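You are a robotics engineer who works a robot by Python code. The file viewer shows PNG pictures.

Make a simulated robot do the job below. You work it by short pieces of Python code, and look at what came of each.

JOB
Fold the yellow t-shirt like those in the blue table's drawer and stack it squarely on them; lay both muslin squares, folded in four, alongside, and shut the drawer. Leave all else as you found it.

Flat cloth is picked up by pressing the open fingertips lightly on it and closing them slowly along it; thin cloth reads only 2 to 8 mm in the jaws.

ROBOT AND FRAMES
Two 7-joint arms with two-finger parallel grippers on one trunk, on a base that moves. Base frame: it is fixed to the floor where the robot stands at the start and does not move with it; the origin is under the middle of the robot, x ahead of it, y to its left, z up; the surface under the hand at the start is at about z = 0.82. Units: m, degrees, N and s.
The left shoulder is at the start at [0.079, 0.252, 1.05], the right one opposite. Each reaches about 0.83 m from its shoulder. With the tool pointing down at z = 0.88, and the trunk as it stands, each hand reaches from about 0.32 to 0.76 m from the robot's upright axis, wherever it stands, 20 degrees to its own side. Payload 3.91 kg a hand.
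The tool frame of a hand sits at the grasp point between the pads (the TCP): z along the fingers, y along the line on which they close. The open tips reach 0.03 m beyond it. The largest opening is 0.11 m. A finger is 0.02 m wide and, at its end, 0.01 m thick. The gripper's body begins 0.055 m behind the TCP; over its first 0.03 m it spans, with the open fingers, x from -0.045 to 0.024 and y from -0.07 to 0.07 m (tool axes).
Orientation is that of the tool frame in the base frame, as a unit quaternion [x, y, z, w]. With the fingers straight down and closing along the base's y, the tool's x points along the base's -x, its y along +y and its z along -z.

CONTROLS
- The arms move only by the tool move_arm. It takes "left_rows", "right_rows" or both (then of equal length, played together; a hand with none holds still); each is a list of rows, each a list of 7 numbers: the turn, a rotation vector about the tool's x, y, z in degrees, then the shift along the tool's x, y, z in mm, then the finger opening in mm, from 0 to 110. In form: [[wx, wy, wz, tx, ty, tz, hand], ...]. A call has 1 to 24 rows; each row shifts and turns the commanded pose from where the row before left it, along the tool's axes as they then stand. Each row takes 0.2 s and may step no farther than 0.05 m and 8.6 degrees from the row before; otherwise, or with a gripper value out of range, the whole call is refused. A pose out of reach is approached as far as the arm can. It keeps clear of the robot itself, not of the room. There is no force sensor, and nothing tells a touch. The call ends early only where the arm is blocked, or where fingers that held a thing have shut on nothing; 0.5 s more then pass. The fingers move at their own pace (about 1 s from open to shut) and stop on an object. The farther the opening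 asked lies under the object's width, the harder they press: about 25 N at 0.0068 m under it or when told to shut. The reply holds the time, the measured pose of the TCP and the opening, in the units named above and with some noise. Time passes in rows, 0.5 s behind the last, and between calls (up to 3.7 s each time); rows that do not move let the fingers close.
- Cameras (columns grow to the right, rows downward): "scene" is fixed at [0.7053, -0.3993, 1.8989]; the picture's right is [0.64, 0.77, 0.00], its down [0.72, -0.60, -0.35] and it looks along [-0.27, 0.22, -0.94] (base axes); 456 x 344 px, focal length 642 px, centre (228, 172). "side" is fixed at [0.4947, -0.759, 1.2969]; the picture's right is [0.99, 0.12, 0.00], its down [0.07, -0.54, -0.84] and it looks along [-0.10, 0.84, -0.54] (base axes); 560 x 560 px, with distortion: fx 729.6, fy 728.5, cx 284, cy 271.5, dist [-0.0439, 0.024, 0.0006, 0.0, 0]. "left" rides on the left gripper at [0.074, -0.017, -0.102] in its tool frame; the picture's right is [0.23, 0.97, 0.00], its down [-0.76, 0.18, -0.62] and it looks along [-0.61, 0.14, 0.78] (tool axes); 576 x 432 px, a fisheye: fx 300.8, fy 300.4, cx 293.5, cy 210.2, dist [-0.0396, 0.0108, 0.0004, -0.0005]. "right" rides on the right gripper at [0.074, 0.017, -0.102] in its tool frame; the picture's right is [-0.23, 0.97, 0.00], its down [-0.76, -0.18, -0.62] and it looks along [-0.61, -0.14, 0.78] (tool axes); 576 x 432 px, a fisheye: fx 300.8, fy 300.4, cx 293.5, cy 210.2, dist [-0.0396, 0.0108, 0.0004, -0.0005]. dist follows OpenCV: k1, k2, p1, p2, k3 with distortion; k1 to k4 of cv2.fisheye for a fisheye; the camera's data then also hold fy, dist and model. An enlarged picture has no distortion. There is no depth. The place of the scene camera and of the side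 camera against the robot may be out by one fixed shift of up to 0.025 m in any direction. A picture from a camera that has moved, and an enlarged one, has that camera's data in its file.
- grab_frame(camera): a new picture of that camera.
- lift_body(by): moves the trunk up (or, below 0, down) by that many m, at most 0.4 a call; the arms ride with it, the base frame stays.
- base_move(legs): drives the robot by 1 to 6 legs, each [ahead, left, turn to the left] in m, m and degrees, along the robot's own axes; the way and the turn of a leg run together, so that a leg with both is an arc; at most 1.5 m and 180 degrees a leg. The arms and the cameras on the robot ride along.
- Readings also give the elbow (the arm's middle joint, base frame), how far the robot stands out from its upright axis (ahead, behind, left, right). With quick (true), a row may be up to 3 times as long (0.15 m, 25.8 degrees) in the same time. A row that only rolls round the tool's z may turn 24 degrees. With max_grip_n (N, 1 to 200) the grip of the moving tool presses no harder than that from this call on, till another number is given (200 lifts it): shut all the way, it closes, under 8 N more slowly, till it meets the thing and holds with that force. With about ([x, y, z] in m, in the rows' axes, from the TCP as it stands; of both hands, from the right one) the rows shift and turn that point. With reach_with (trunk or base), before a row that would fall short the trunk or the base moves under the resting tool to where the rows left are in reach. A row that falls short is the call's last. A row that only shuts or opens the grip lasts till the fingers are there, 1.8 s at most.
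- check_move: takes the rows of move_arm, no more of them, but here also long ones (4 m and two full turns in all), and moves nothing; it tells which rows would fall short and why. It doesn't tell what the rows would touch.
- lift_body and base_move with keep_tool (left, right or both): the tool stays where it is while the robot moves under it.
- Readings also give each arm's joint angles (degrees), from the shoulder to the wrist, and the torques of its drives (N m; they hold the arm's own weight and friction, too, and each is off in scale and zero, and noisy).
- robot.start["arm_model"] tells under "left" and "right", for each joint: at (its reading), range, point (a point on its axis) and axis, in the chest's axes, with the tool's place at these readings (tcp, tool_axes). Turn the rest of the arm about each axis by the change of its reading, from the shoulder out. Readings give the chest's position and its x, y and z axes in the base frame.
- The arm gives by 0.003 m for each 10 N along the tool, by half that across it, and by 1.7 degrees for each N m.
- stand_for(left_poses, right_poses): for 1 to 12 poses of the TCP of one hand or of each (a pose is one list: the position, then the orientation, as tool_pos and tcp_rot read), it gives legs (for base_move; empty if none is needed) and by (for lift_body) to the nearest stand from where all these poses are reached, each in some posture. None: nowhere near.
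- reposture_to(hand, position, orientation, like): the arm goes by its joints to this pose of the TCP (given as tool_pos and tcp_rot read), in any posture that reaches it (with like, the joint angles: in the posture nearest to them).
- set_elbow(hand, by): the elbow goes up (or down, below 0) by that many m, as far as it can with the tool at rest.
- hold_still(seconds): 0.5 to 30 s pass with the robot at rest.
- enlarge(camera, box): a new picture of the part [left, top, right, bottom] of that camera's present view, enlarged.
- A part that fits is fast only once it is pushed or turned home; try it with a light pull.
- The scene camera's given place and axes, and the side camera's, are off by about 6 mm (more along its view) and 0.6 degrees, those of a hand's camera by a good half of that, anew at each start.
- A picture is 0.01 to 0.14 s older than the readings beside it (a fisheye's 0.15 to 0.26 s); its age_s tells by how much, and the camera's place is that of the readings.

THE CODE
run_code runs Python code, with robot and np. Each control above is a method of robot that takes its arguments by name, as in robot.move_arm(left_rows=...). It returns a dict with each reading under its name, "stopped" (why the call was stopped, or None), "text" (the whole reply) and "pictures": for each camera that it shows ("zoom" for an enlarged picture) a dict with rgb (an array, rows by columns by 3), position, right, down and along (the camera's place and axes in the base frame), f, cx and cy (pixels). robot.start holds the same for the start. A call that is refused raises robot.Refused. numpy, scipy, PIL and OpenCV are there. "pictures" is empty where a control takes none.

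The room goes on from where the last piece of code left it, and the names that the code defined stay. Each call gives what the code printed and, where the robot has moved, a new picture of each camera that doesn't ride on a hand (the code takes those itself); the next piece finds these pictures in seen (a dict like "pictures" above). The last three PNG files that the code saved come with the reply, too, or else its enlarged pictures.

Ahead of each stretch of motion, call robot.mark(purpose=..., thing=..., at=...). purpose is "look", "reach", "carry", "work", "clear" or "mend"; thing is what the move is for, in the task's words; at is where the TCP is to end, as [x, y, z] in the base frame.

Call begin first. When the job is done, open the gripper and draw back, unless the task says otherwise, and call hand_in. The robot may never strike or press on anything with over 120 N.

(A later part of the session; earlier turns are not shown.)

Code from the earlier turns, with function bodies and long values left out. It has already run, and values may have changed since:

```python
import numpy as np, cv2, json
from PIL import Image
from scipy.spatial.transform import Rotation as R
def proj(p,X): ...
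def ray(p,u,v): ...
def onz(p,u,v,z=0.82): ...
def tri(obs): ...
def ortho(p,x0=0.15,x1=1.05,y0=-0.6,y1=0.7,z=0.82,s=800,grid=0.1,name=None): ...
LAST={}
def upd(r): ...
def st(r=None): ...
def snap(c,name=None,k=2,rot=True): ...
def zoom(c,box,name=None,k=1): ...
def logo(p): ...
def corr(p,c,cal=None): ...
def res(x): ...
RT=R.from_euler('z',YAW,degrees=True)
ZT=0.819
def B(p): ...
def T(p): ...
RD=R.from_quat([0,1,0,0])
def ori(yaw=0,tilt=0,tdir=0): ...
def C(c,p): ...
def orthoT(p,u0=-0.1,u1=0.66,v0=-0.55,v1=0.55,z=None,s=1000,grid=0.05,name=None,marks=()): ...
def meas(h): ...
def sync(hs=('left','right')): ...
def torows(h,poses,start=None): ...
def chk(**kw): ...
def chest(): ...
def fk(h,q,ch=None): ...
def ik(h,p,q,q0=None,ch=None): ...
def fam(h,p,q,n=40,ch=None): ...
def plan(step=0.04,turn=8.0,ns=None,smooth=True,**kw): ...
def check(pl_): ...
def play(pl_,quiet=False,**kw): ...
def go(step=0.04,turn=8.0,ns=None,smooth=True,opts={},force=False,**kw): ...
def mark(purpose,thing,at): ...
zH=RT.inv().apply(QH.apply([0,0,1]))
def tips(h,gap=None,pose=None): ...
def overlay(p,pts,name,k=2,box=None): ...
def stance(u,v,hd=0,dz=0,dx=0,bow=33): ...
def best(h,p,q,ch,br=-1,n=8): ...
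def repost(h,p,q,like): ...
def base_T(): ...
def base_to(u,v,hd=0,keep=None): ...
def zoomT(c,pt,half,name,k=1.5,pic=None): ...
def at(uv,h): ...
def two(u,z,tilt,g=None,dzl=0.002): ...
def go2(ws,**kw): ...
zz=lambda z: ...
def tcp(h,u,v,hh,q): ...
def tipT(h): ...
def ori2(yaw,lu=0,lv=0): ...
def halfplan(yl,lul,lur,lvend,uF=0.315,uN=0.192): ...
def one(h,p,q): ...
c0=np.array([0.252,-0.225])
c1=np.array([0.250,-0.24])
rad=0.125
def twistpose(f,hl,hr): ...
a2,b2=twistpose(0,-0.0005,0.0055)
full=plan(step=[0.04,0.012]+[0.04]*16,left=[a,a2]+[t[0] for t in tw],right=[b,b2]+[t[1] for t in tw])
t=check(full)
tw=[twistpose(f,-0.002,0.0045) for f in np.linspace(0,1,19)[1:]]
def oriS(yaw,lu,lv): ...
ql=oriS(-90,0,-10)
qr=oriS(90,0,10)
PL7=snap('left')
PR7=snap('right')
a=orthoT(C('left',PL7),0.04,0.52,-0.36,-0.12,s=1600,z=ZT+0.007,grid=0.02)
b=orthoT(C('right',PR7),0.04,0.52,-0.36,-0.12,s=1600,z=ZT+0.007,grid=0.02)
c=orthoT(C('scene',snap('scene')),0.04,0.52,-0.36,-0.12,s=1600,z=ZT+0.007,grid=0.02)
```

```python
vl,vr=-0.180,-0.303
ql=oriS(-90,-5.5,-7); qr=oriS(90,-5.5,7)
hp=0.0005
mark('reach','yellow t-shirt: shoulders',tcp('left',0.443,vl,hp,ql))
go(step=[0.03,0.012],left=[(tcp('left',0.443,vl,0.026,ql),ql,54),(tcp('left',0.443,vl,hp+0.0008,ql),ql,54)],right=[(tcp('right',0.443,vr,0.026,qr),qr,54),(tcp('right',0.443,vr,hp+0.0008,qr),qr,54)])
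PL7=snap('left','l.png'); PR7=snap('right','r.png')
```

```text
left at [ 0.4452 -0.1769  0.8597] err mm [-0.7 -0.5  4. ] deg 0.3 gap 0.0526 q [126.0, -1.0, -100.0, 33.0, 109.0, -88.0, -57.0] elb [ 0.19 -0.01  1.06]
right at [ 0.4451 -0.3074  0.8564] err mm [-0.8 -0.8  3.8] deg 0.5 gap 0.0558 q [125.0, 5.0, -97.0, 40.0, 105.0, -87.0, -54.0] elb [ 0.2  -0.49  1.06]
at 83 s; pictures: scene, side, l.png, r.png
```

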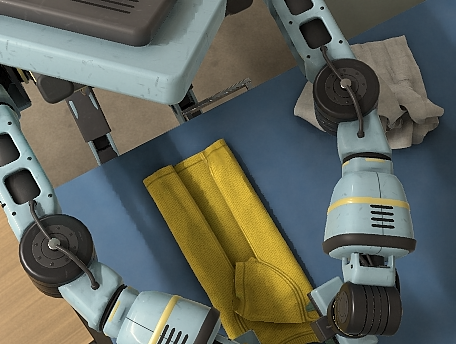

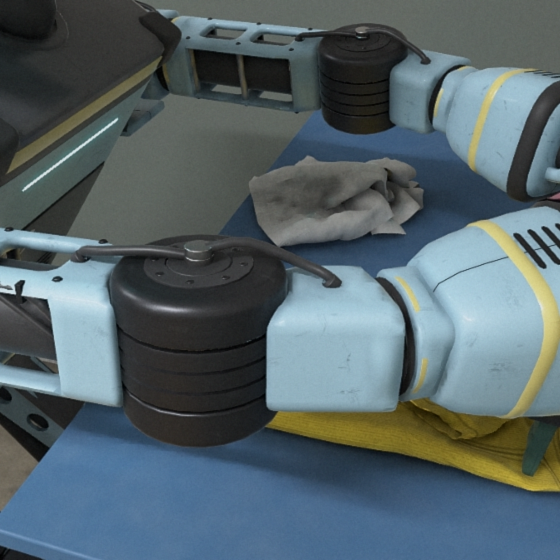

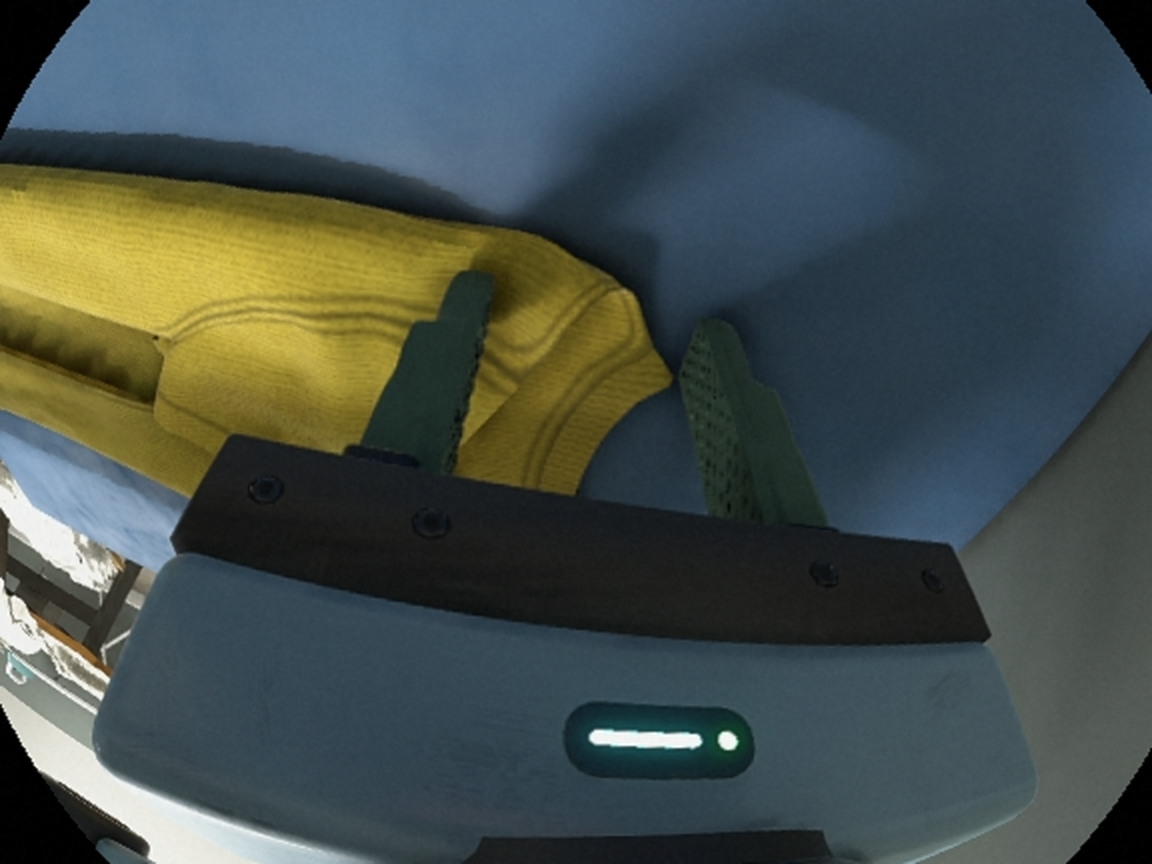

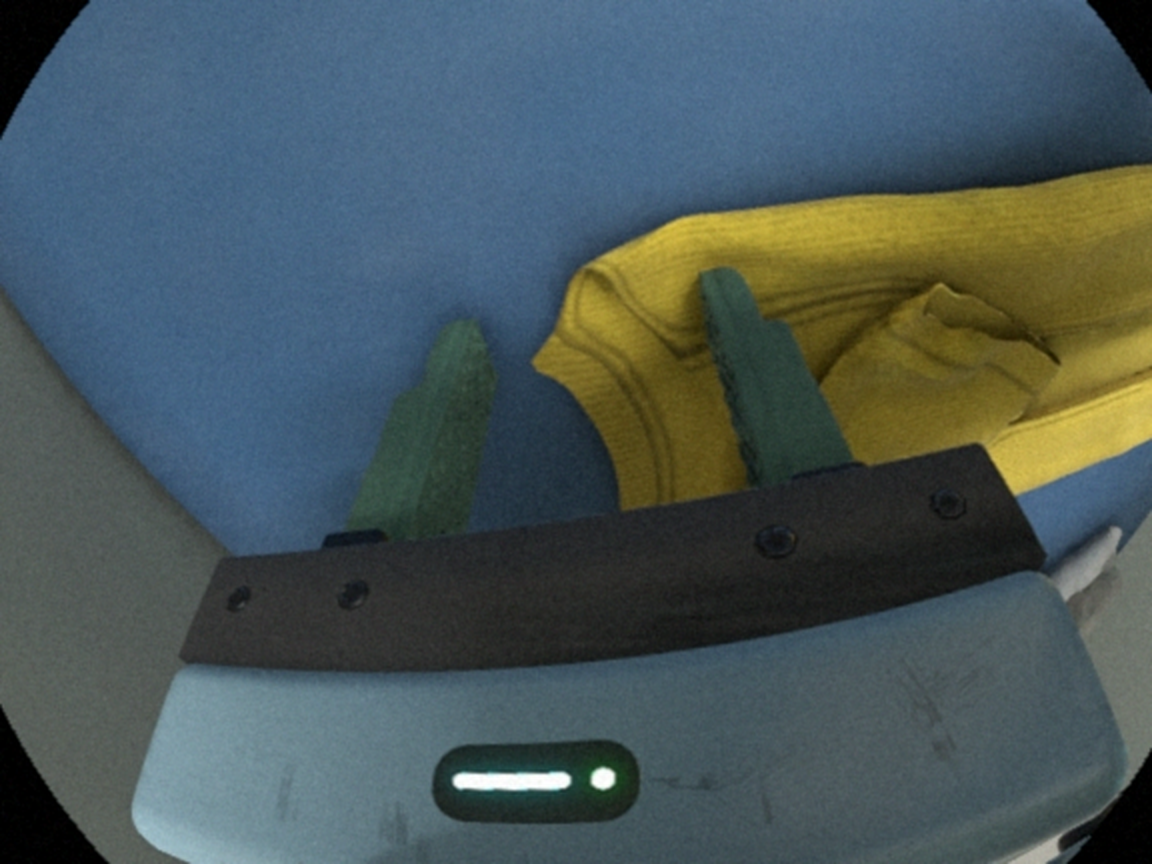

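```python
mark('work','yellow t-shirt: pinch the shoulders',tcp('left',0.42,vl,hp,ql))
go(step=0.006,ns=[9,1],smooth=False,left=[(tcp('left',0.421,vl,hp+0.0018,ql),ql,0),(None,None,0)],right=[(tcp('right',0.420,vr,hp+0.0018,qr),qr,0),(None,None,0)])
z=zoom('left',[200,70,400,240],'z1.png',1.3); z=zoom('right',[200,70,400,240],'z2.png',1.3)
orthoT(C('scene',snap('scene')),0.04,0.52,-0.40,-0.08,s=1600,z=ZT+0.007,grid=0.02,name='o1.png');
```

```text
left at [ 0.4248 -0.1768  0.8595] err mm [ 1.  -0.4  2.8] deg 0.3 gap 0.0076 q [127.0, 6.0, -100.0, 47.0, 108.0, -85.0, -50.0] elb [0.19 0.02 1.07]
right at [ 0.4222 -0.3064  0.857 ] err mm [-0.6  0.3  3.4] deg 0.4 gap 0.0068 q [126.0, 11.0, -99.0, 53.0, 107.0, -84.0, -48.0] elb [ 0.19 -0.52  1.07]
at 85 s; pictures: scene, side, z1.png, z2.png, o1.png
```

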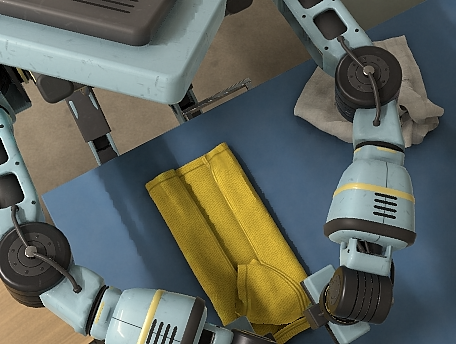

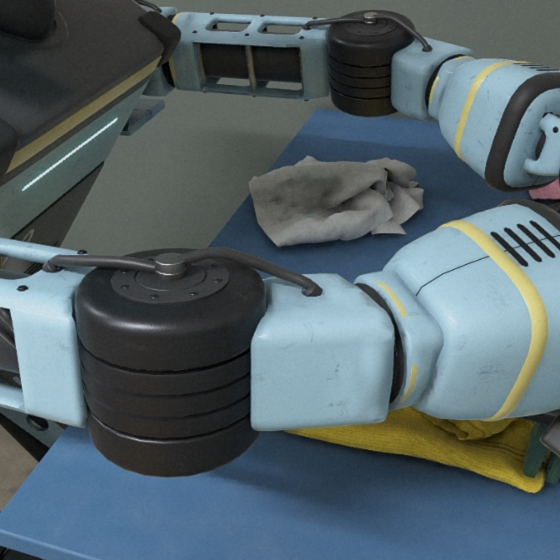

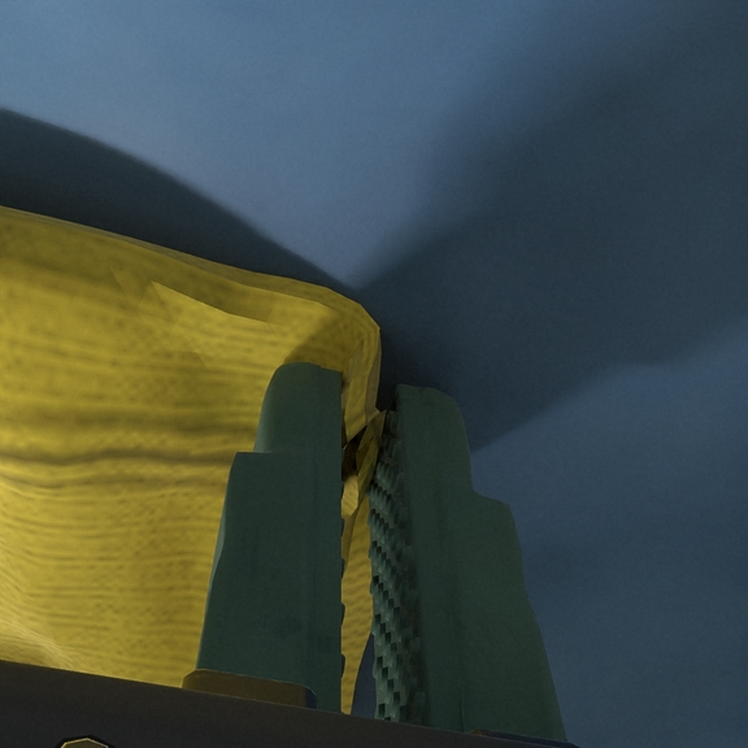

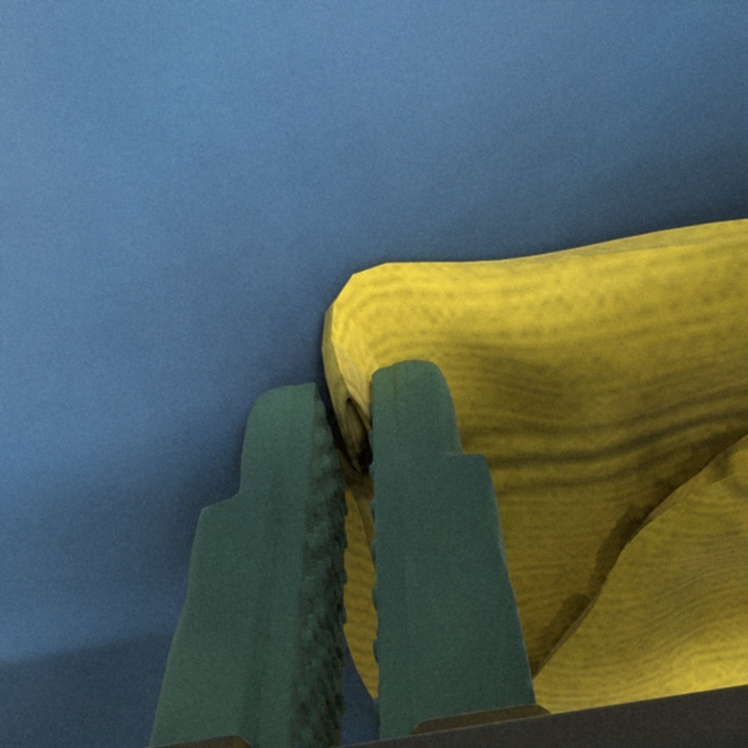

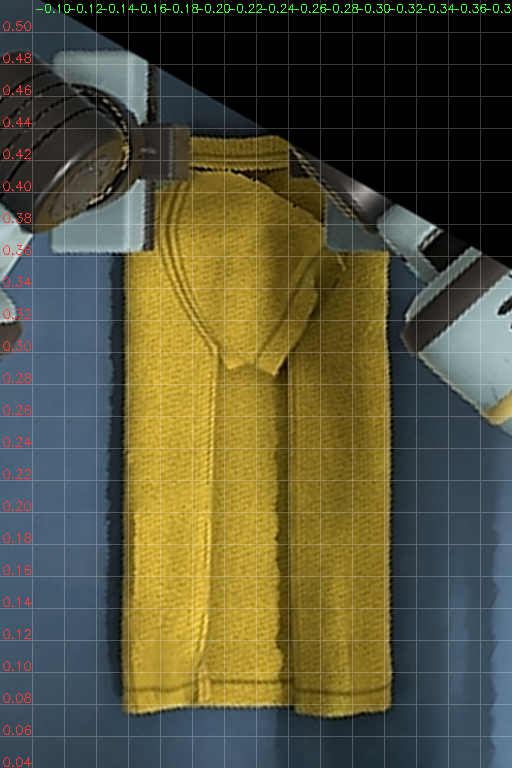

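```python
def pair(u,hh,lu,g=0,vl_=None,vr_=None,lean=7):
    a=oriS(-90,lu,-lean); b=oriS(90,lu,lean)
    return dict(left=(tcp('left',u,vl if vl_ is None else vl_,hh,a),a,g),right=(tcp('right',u,vr if vr_ is None else vr_,hh,b),b,g))
mark('work','yellow t-shirt: fold in half',pair(0.109,0.028,30)['left'][0])
go2([pair(0.414,0.03,-2),pair(0.385,0.065,6),pair(0.335,0.088,16)],step=[0.015,0.022,0.025])
b=base_T(); base_to(b[0]-0.13,b[1],b[2])
print(tipT('left'),tipT('right'),LAST['left_finger_gap'],LAST['right_finger_gap'])
PL7=snap('left','l.png'); PR7=snap('right','r.png')
orthoT(C('scene',snap('scene')),0.0,0.40,-0.40,-0.08,s=1600,z=ZT+0.007,grid=0.02,name='o1.png');
```

```text
left at [ 0.3277 -0.1771  0.9419] err mm [ 0.9 -0.7  0.5] deg 0.5 gap 0.0065 q [144.0, 24.0, -103.0, 100.0, 95.0, -71.0, -16.0] elb [0.15 0.13 1.15]
right at [ 0.3259 -0.3073  0.9386] err mm [-0.9 -0.6  0.3] deg 0.5 gap 0.0058 q [141.0, 28.0, -100.0, 103.0, 91.0, -74.0, -15.0] elb [ 0.16 -0.62  1.14]
base [-0.349 -0.236  0.4  ] None t 89.0 [array([ 0.198, -0.177,  0.941]), array([ 0.196, -0.307,  0.938])]
[ 0.20564426 -0.18096794  0.08765091] [ 0.20409545 -0.30369507  0.08812921] 0.0065 0.0058
at 89 s; pictures: scene, side, l.png, r.png, o1.png
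```

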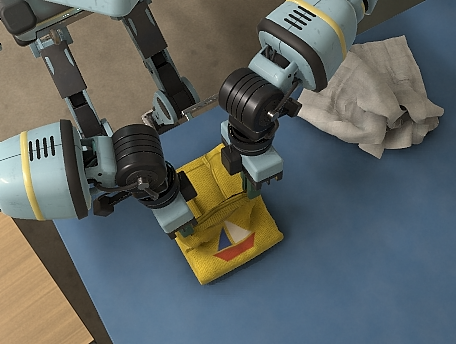

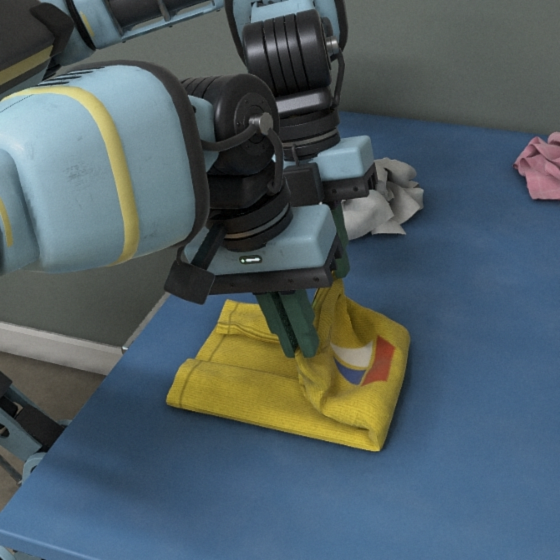

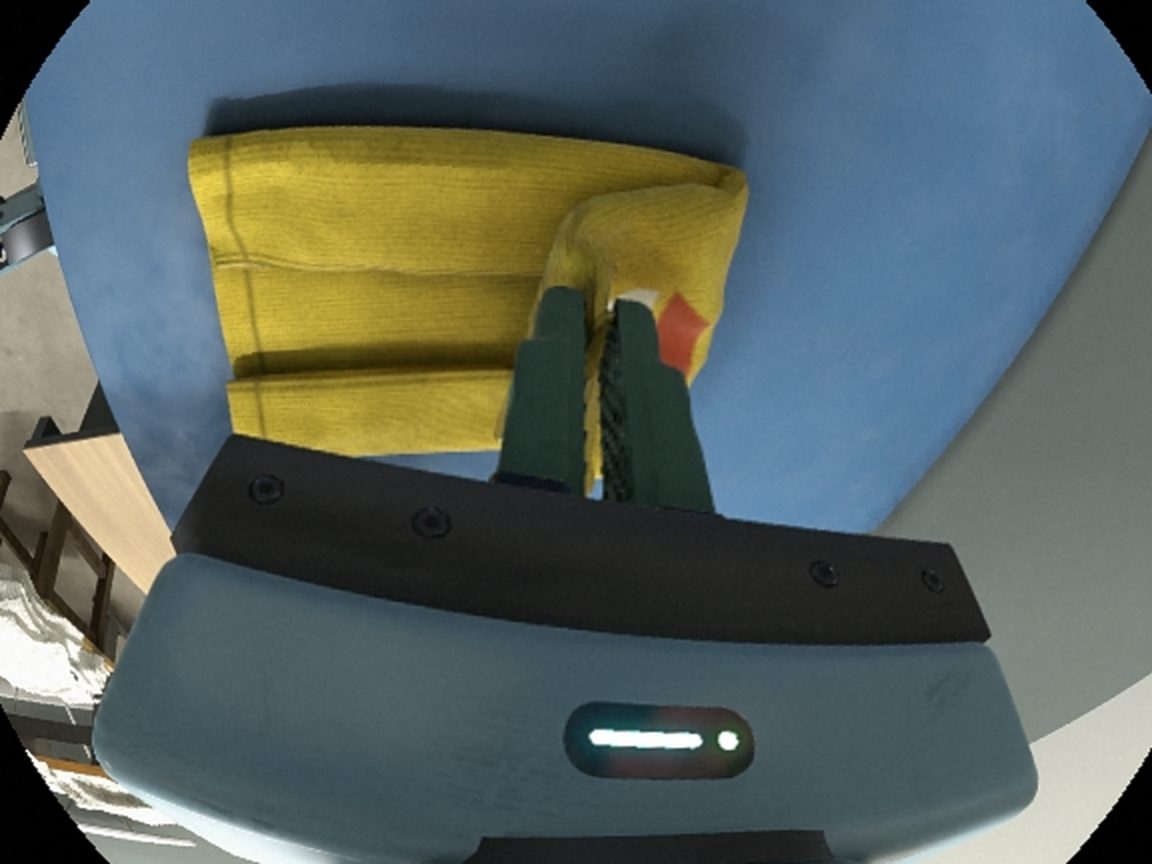

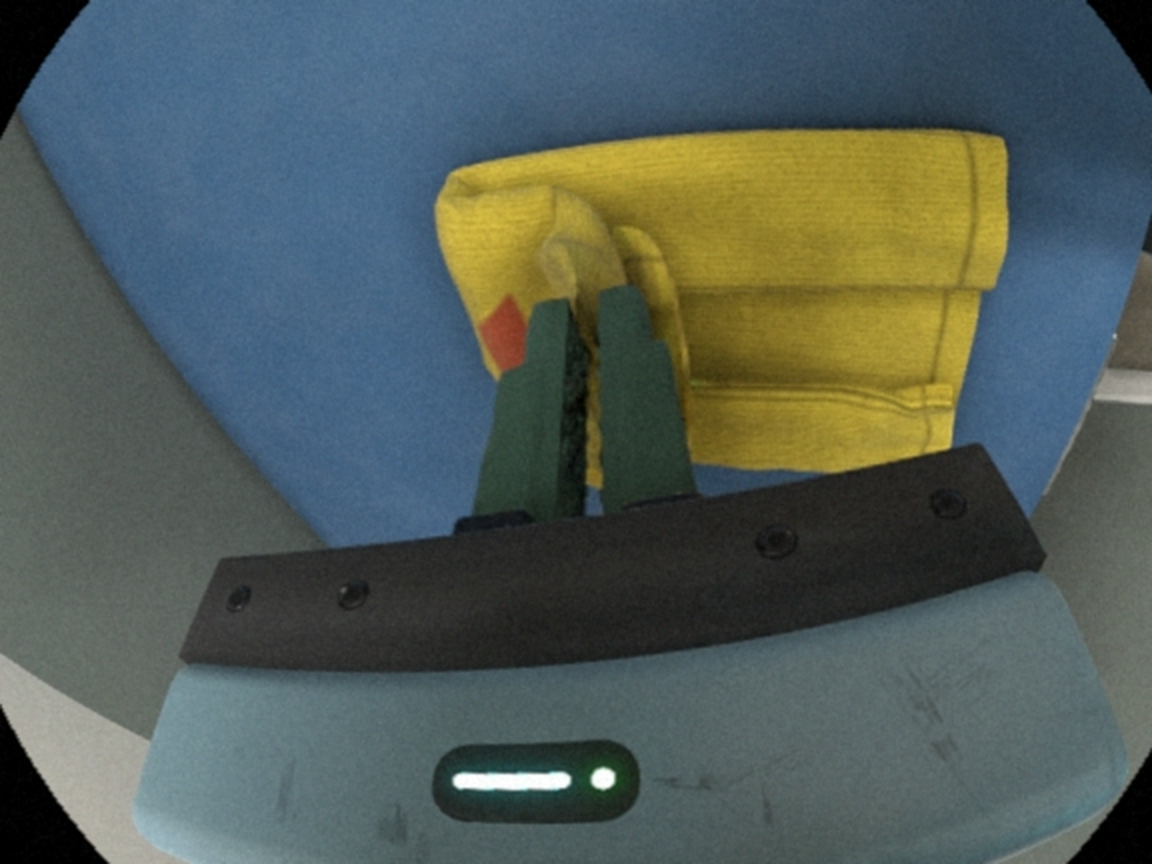

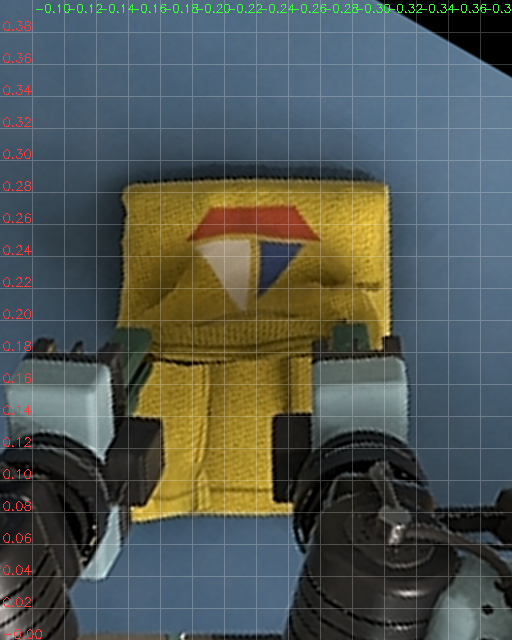

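```python
vl,vr=-0.1785,-0.3025
go2([pair(0.155,0.073,25),pair(0.12,0.046,31),pair(0.108,0.028,33)],step=[0.022,0.018,0.012])
PL7=snap('left','l.png'); PR7=snap('right','r.png')
orthoT(C('scene',snap('scene')),0.0,0.40,-0.40,-0.08,s=1600,z=ZT+0.012,grid=0.02,name='o1.png');
```

```text
left at [ 0.0916 -0.1752  0.8776] err mm [-0.2 -0.3 -0.2] deg 0.4 gap 0.0068 q [142.0, 25.0, -111.0, 133.0, 59.0, -73.0, 23.0] elb [0.03 0.14 1.14]
right at [ 0.0923 -0.3065  0.8752] err mm [ 0.6 -0.3  0.5] deg 0.1 gap 0.0058 q [138.0, 30.0, -108.0, 135.0, 57.0, -76.0, 20.0] elb [ 0.03 -0.62  1.12]
at 92 s; pictures: scene, side, l.png, r.png, o1.png
```

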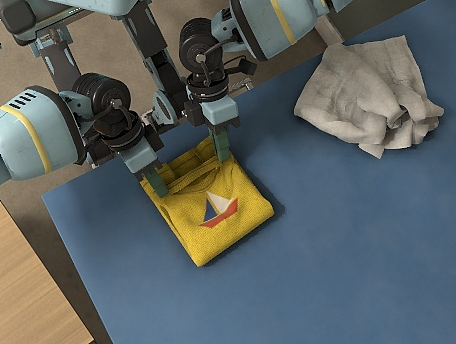

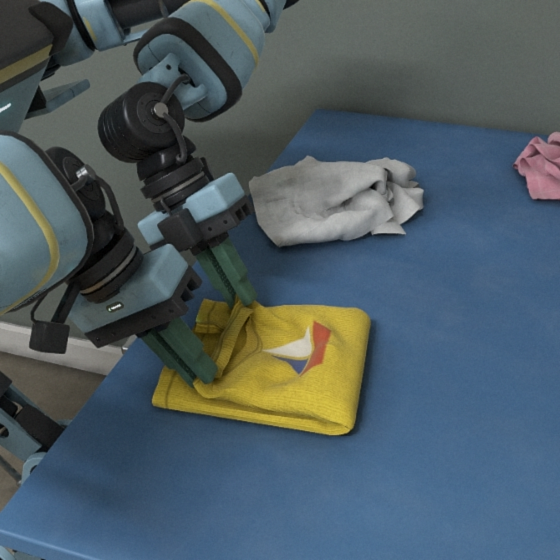

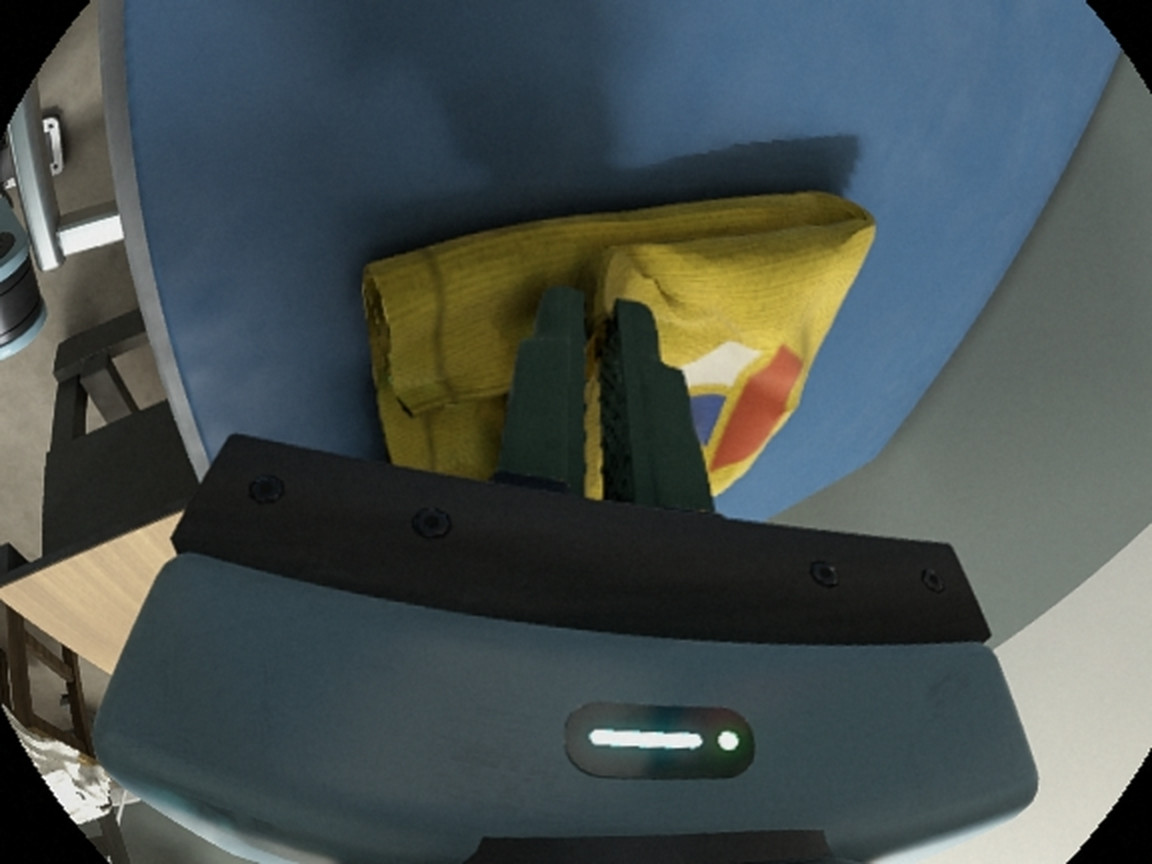

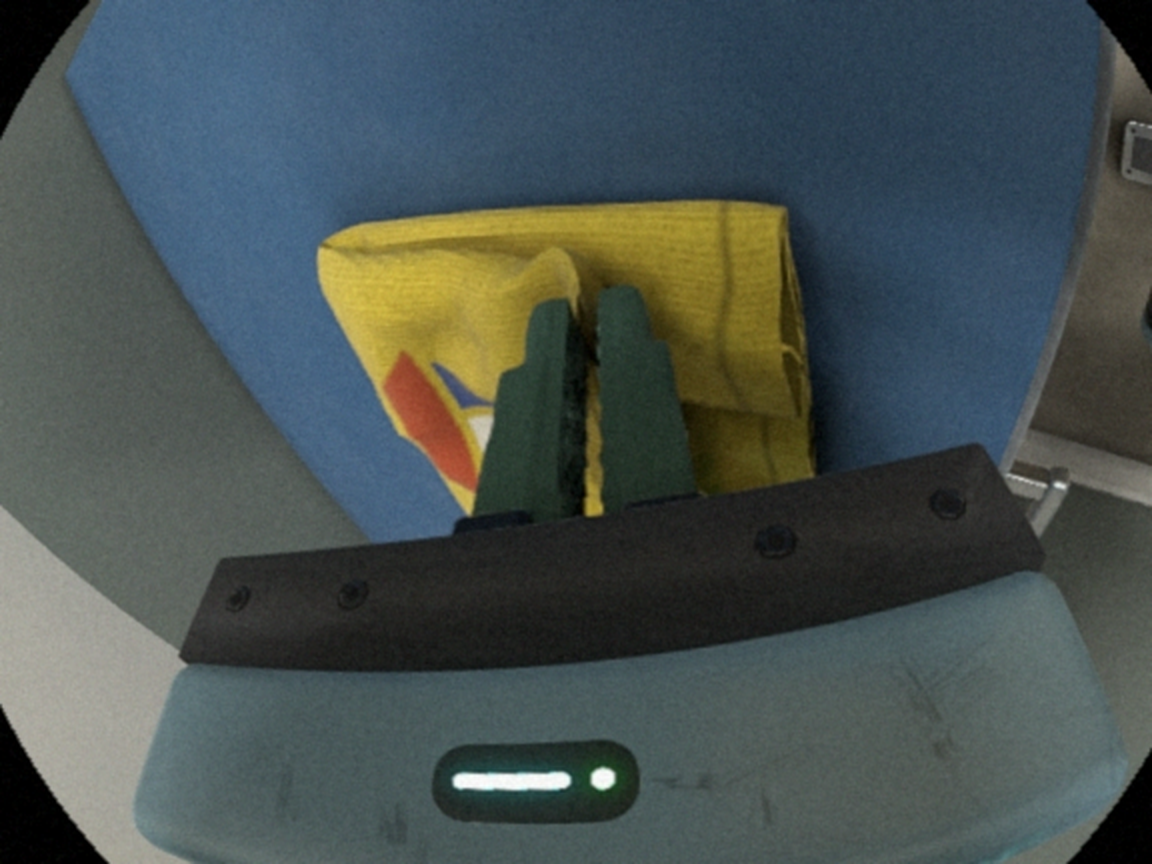

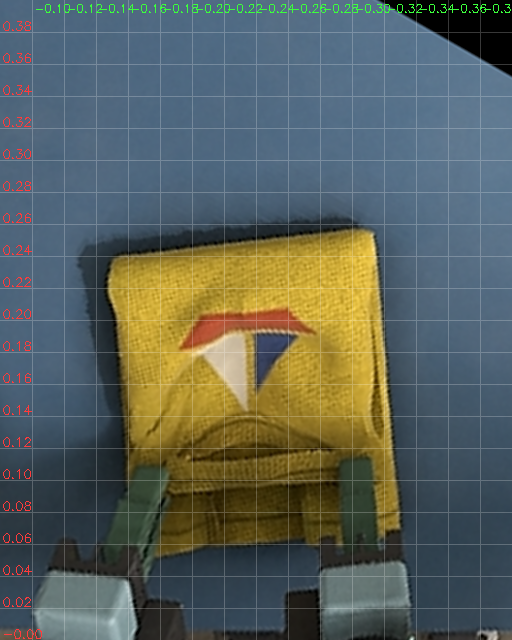

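```python
def pair2(ul,ur,hh,lu,g,vl_=-0.182,vr_=-0.306,dy=5,lean=7):
    Rz=RT*R.from_euler('z',dy,degrees=True)*RT.inv()
    a=Rz*oriS(-90,lu,-lean); b=Rz*oriS(90,lu,lean)
    return dict(left=(tcp('left',ul,vl_,hh,a),a,g),right=(tcp('right',ur,vr_,hh,b),b,g))
mark('clear','yellow t-shirt',[0.07,-0.15,0.93])
go2([pair2(0.102,0.112,0.027,38,0),pair2(0.102,0.112,0.030,38,17),pair2(0.078,0.088,0.036,33,17,-0.184,-0.308),pair2(0.052,0.062,0.05,24,17,-0.186,-0.310),pair2(0.06,0.065,0.09,18,17,-0.14,-0.34)],step=[0.012,0.01,0.012,0.015,0.035],ns=[2,2,2,2,2])
z=zoom('side',[130,260,400,470],'z1.png',1.6)
orthoT(C('scene',snap('scene')),0.0,0.32,-0.40,-0.08,s=2400,z=ZT+0.018,grid=0.02,name='o1.png');
```

```text
left at [ 0.0495 -0.137   0.943 ] err mm [-1.   0.2 -0.1] deg 0.4 gap 0.0169 q [149.0, 35.0, -100.0, 135.0, 89.0, -76.0, 13.0] elb [-0.01  0.19  1.17]
right at [ 0.0562 -0.3456  0.9404] err mm [ 0.  -1.2  0.4] deg 0.2 gap 0.0176 q [147.0, 41.0, -100.0, 135.0, 89.0, -74.0, -0.0] elb [-0.02 -0.68  1.16]
at 94 s; pictures: scene, side, z1.png, o1.png
```

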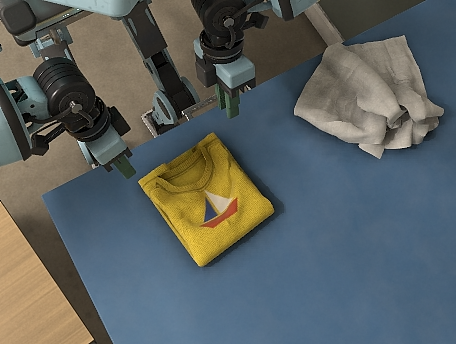

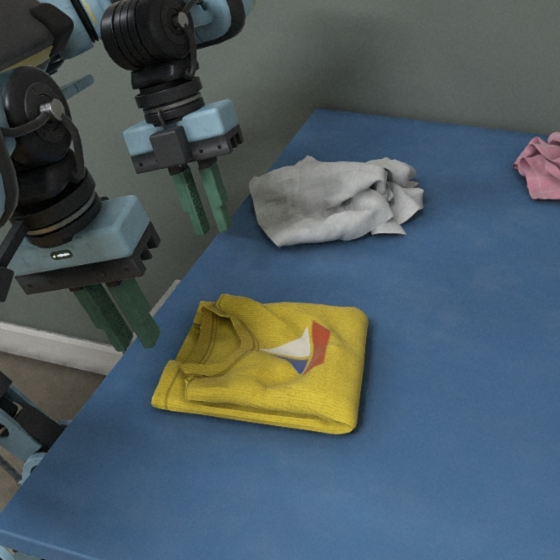

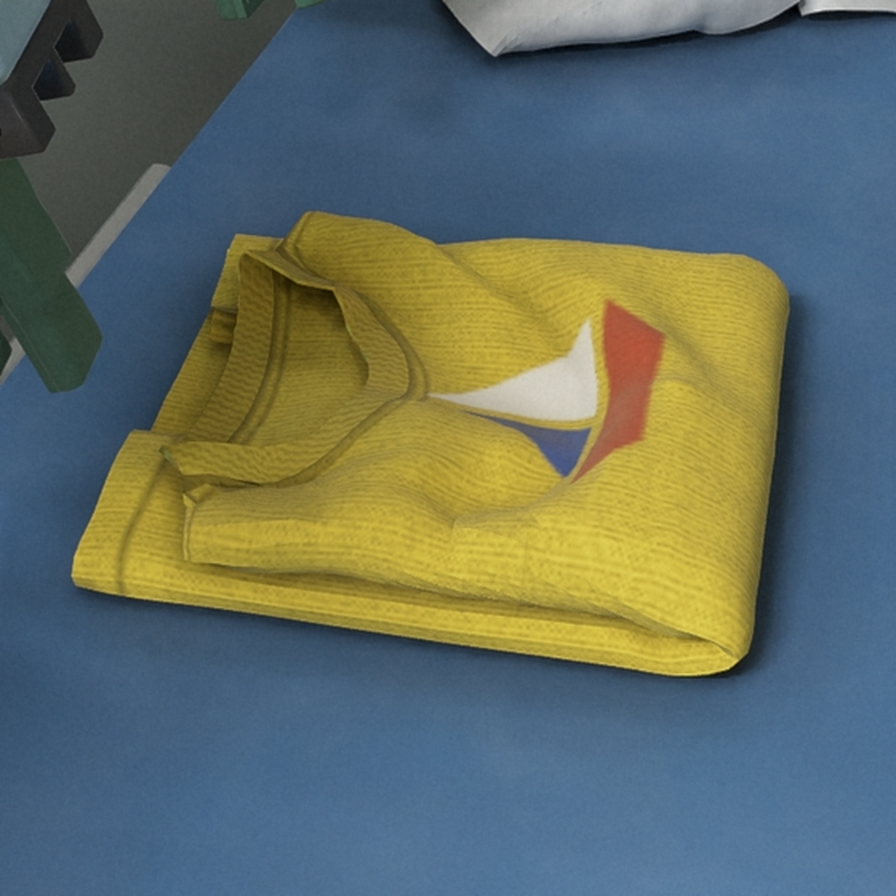

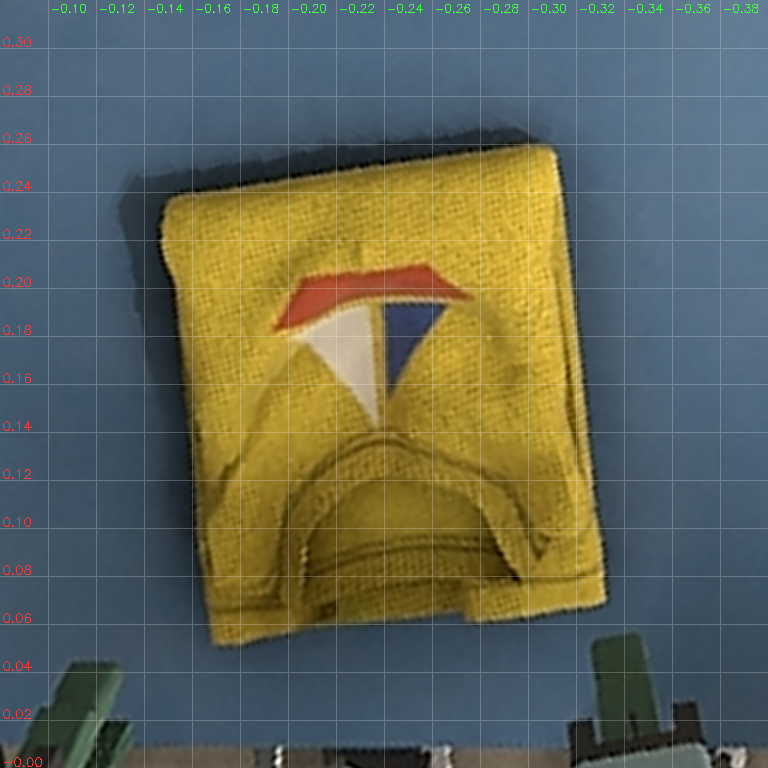

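```python
pc=np.array([0.1545,-0.2385]); ax=np.array([np.cos(np.radians(6.5)),np.sin(np.radians(6.5))])
pp=pc+0.012*ax
q=ori(6.5)
mark('reach','yellow t-shirt',tcp('right',*pp,0.008,q))
go(step=[0.04,0.012],right=[(tcp('right',*pp,0.05,q),q,70),(tcp('right',*pp,0.008,q),q,70)],left=[([0.03,-0.02,0.97],ori(-90,12),38),(None,None,38)])
print(LAST['right_joint torques'])
z=zoom('side',[130,260,400,470],'z1.png',1.6); PR7=snap('right','r.png')
```

```text
right at [ 0.1665 -0.2373  0.8622] err mm [ 0.1 -0.1  2.5] deg 0.4 gap 0.0695 q [136.0, 11.0, -107.0, 88.0, 103.0, -76.0, 68.0] elb [ 0.06 -0.52  1.12]
left at [ 0.029  -0.019   0.9697] err mm [-1.   1.  -0.3] deg 0.3 gap 0.0378 q [152.0, 56.0, -98.0, 138.0, 101.0, -87.0, -9.0] elb [-0.09  0.28  1.15]
[23.45, 0.72, 4.31, -1.74, 0.0, -0.06, -0.05]
at 98 s; pictures: scene, side, z1.png, r.png
```

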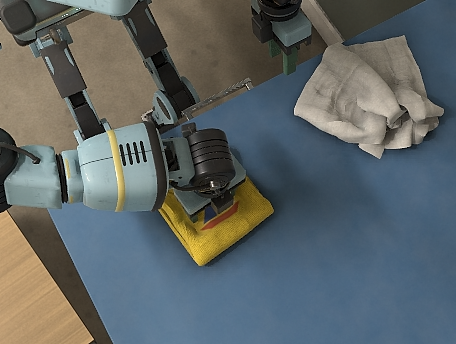

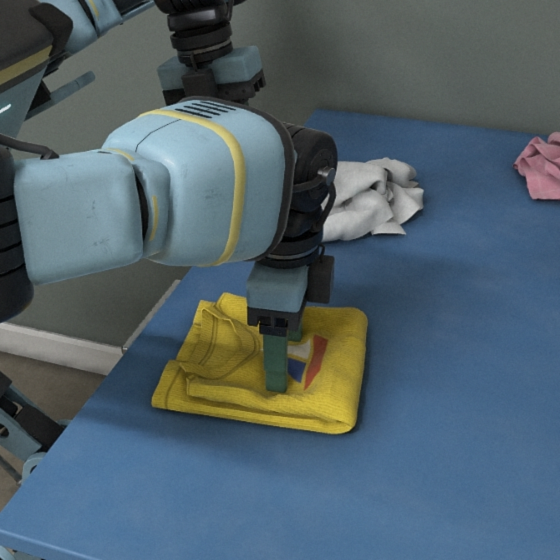

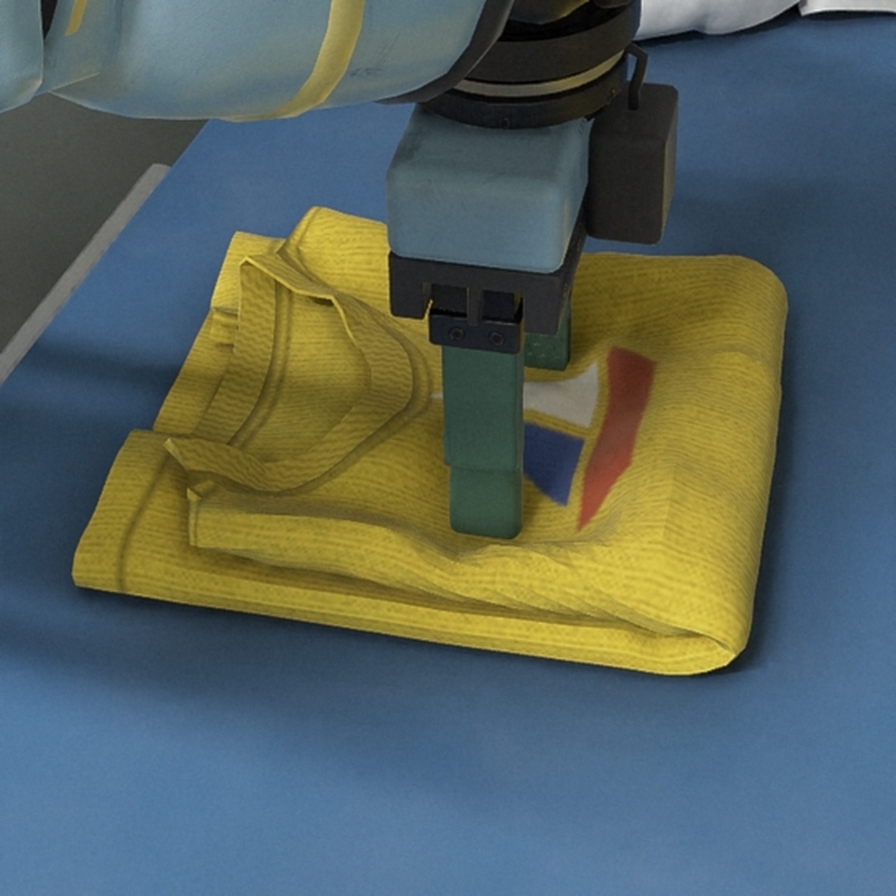

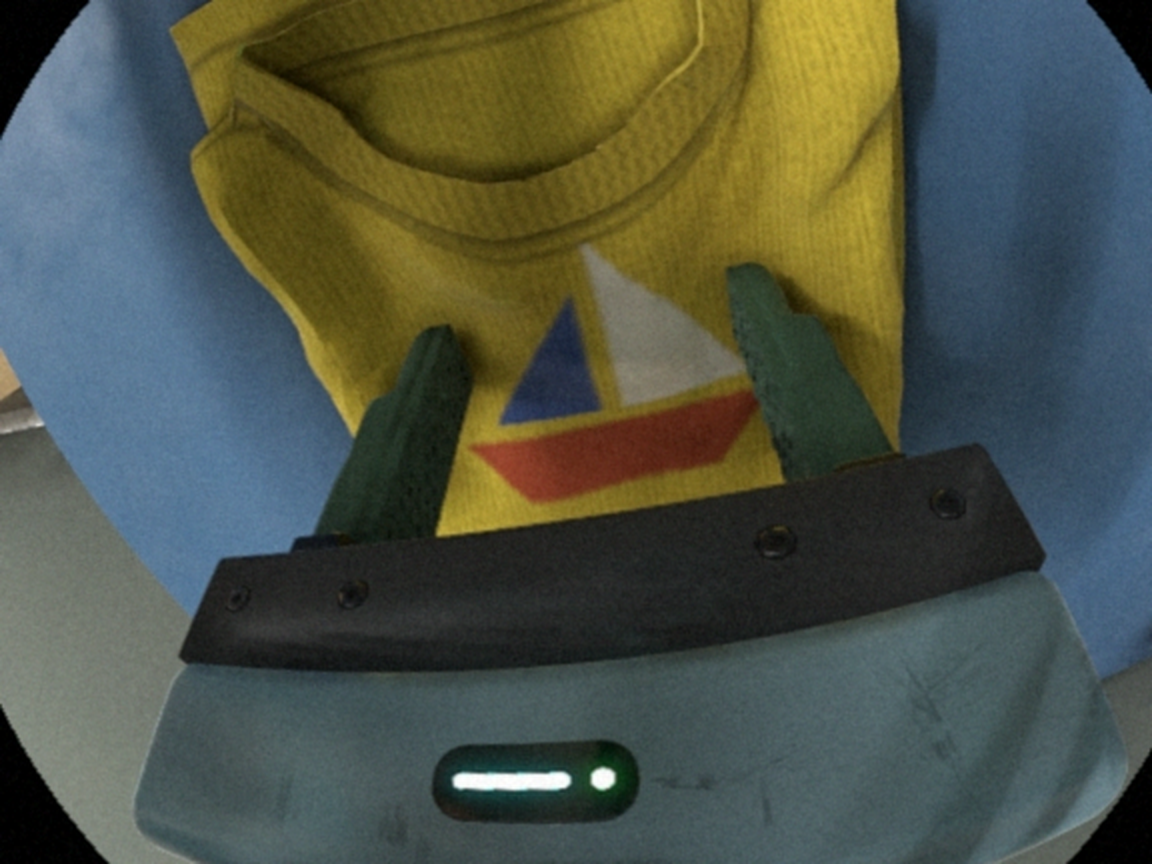

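```python
W=[]
for f in np.linspace(0,1,19)[1:]:
    fr=min(1,f/0.8); ft=np.clip((f-0.25)/0.75,0,1); ft=ft*ft*(3-2*ft)
    q=ori(6.5+82*fr); p=pp+(np.array([0.049,-0.228])-pp)*ft
    W.append((tcp('right',*p,0.0068-0.001*ft,q),q,70))
mark('work','yellow t-shirt: turn it and slide it to the edge',W[-1][0])
go(step=0.04,right=W,smooth=False)
z=zoom('side',[60,260,330,470],'z1.png',1.6); PR7=snap('right','r.png')
```

```text
right at [ 0.0503 -0.2283  0.8615] err mm [ 1.3 -0.3  4. ] deg 0.5 gap 0.0691 q [135.0, 13.0, -102.0, 112.0, 97.0, -77.0, 9.0] elb [ 0.06 -0.53  1.11]
at 103 s; pictures: scene, side, z1.png, r.png
```

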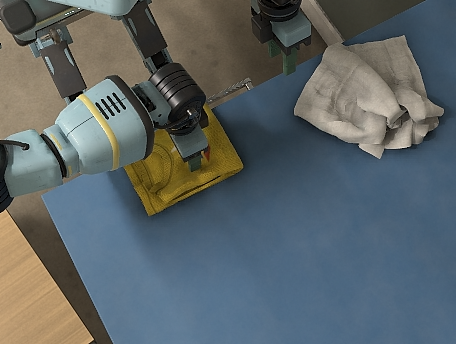

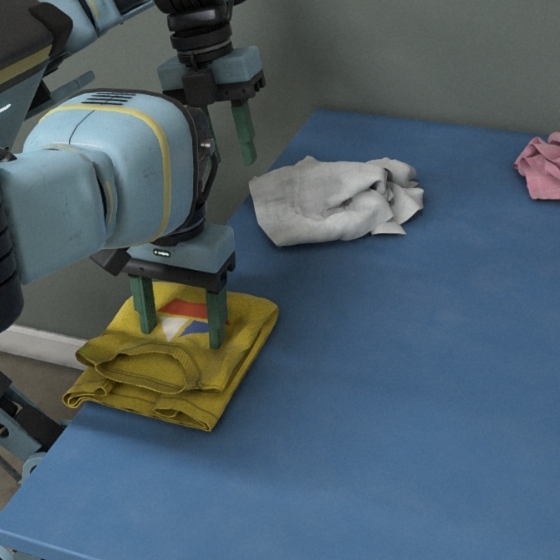

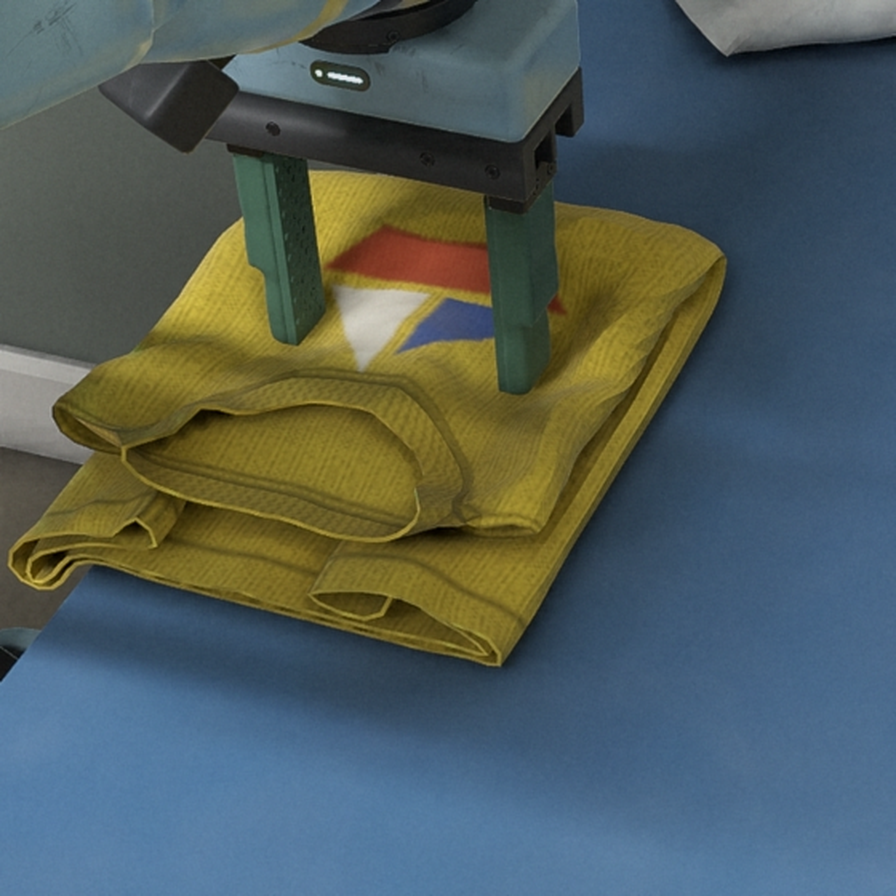

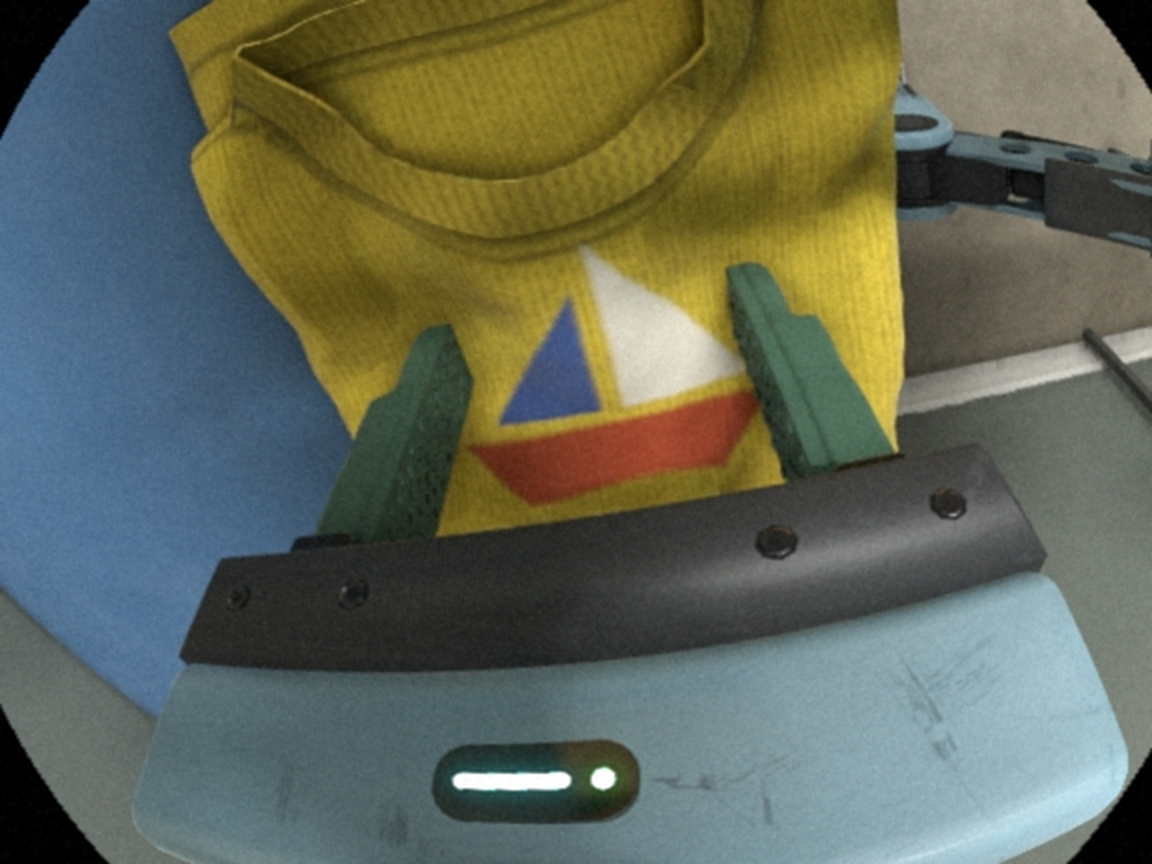

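```python
q=ori(88.5)
mark('clear','yellow t-shirt',[0.07,-0.33,0.95])
go(step=[0.02,0.04],right=[(tcp('right',0.049,-0.228,0.045,q),q,70),([0.08,-0.33,0.95],ori(90,15),70)])
mark('reach','drawer handle',[-0.052,-0.065,0.76])
base_to(-0.68,-0.18,0)
QH=ori(-90,35); GH=np.array([-0.0519,-0.065,0.7607])
full=plan(step=0.045,left=[(GH-0.05*zH,QH,38),(GH,QH,38),(GH+[-0.2,0,0],QH,0),([-0.37,-0.065,0.7607],QH,0),([-0.43,-0.065,0.7607],QH,0)]); print(check(full))
go(left=[(GH-0.05*zH,QH,38)])
PL7=snap('left')
bar=GH+0.014*zH
overlay(C('left',PL7),tips('left')+[B([bar[0],v,bar[2]]) for v in np.linspace(-0.1834,-0.0252,9)]+[B([0,v,ZT]) for v in np.linspace(-0.2,0.1,9)],'a.png')
SP=snap('scene'); orthoT(C('scene',SP),-0.1,0.22,-0.40,-0.08,s=2400,z=ZT+0.015,grid=0.02,name='o1.png');
```

```text
right at [ 0.0803 -0.3306  0.95  ] err mm [ 0.3 -0.6  0. ] deg 0.2 gap 0.0695 q [147.0, 32.0, -99.0, 125.0, 94.0, -82.0, 3.0] elb [ 0.01 -0.64  1.17]
base [-0.677 -0.182  0.5  ] None t 107.0 [array([-0.299,  0.035,  0.97 ]), array([-0.249, -0.276,  0.95 ])]
left hand would fall short: row 18, 19, 20, 21 (row 18: joint 4 at its end (1 is at the shoulder); short by 0.008 m and 0.0 degrees; the last pose is in reach with the trunk moved by 0.1 m; with reach_with the robot looks for a place from which the rows are in reach)
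left at [-0.0803 -0.0654  0.8022] err mm [ 0.3 -0.4  0.5] deg 0.2 gap 0.0378 q [127.0, 28.0, -111.0, 103.0, 51.0, -65.0, -1.0] elb [-0.3   0.21  1.06]
at 109 s; pictures: scene, side, a.png, o1.png
```

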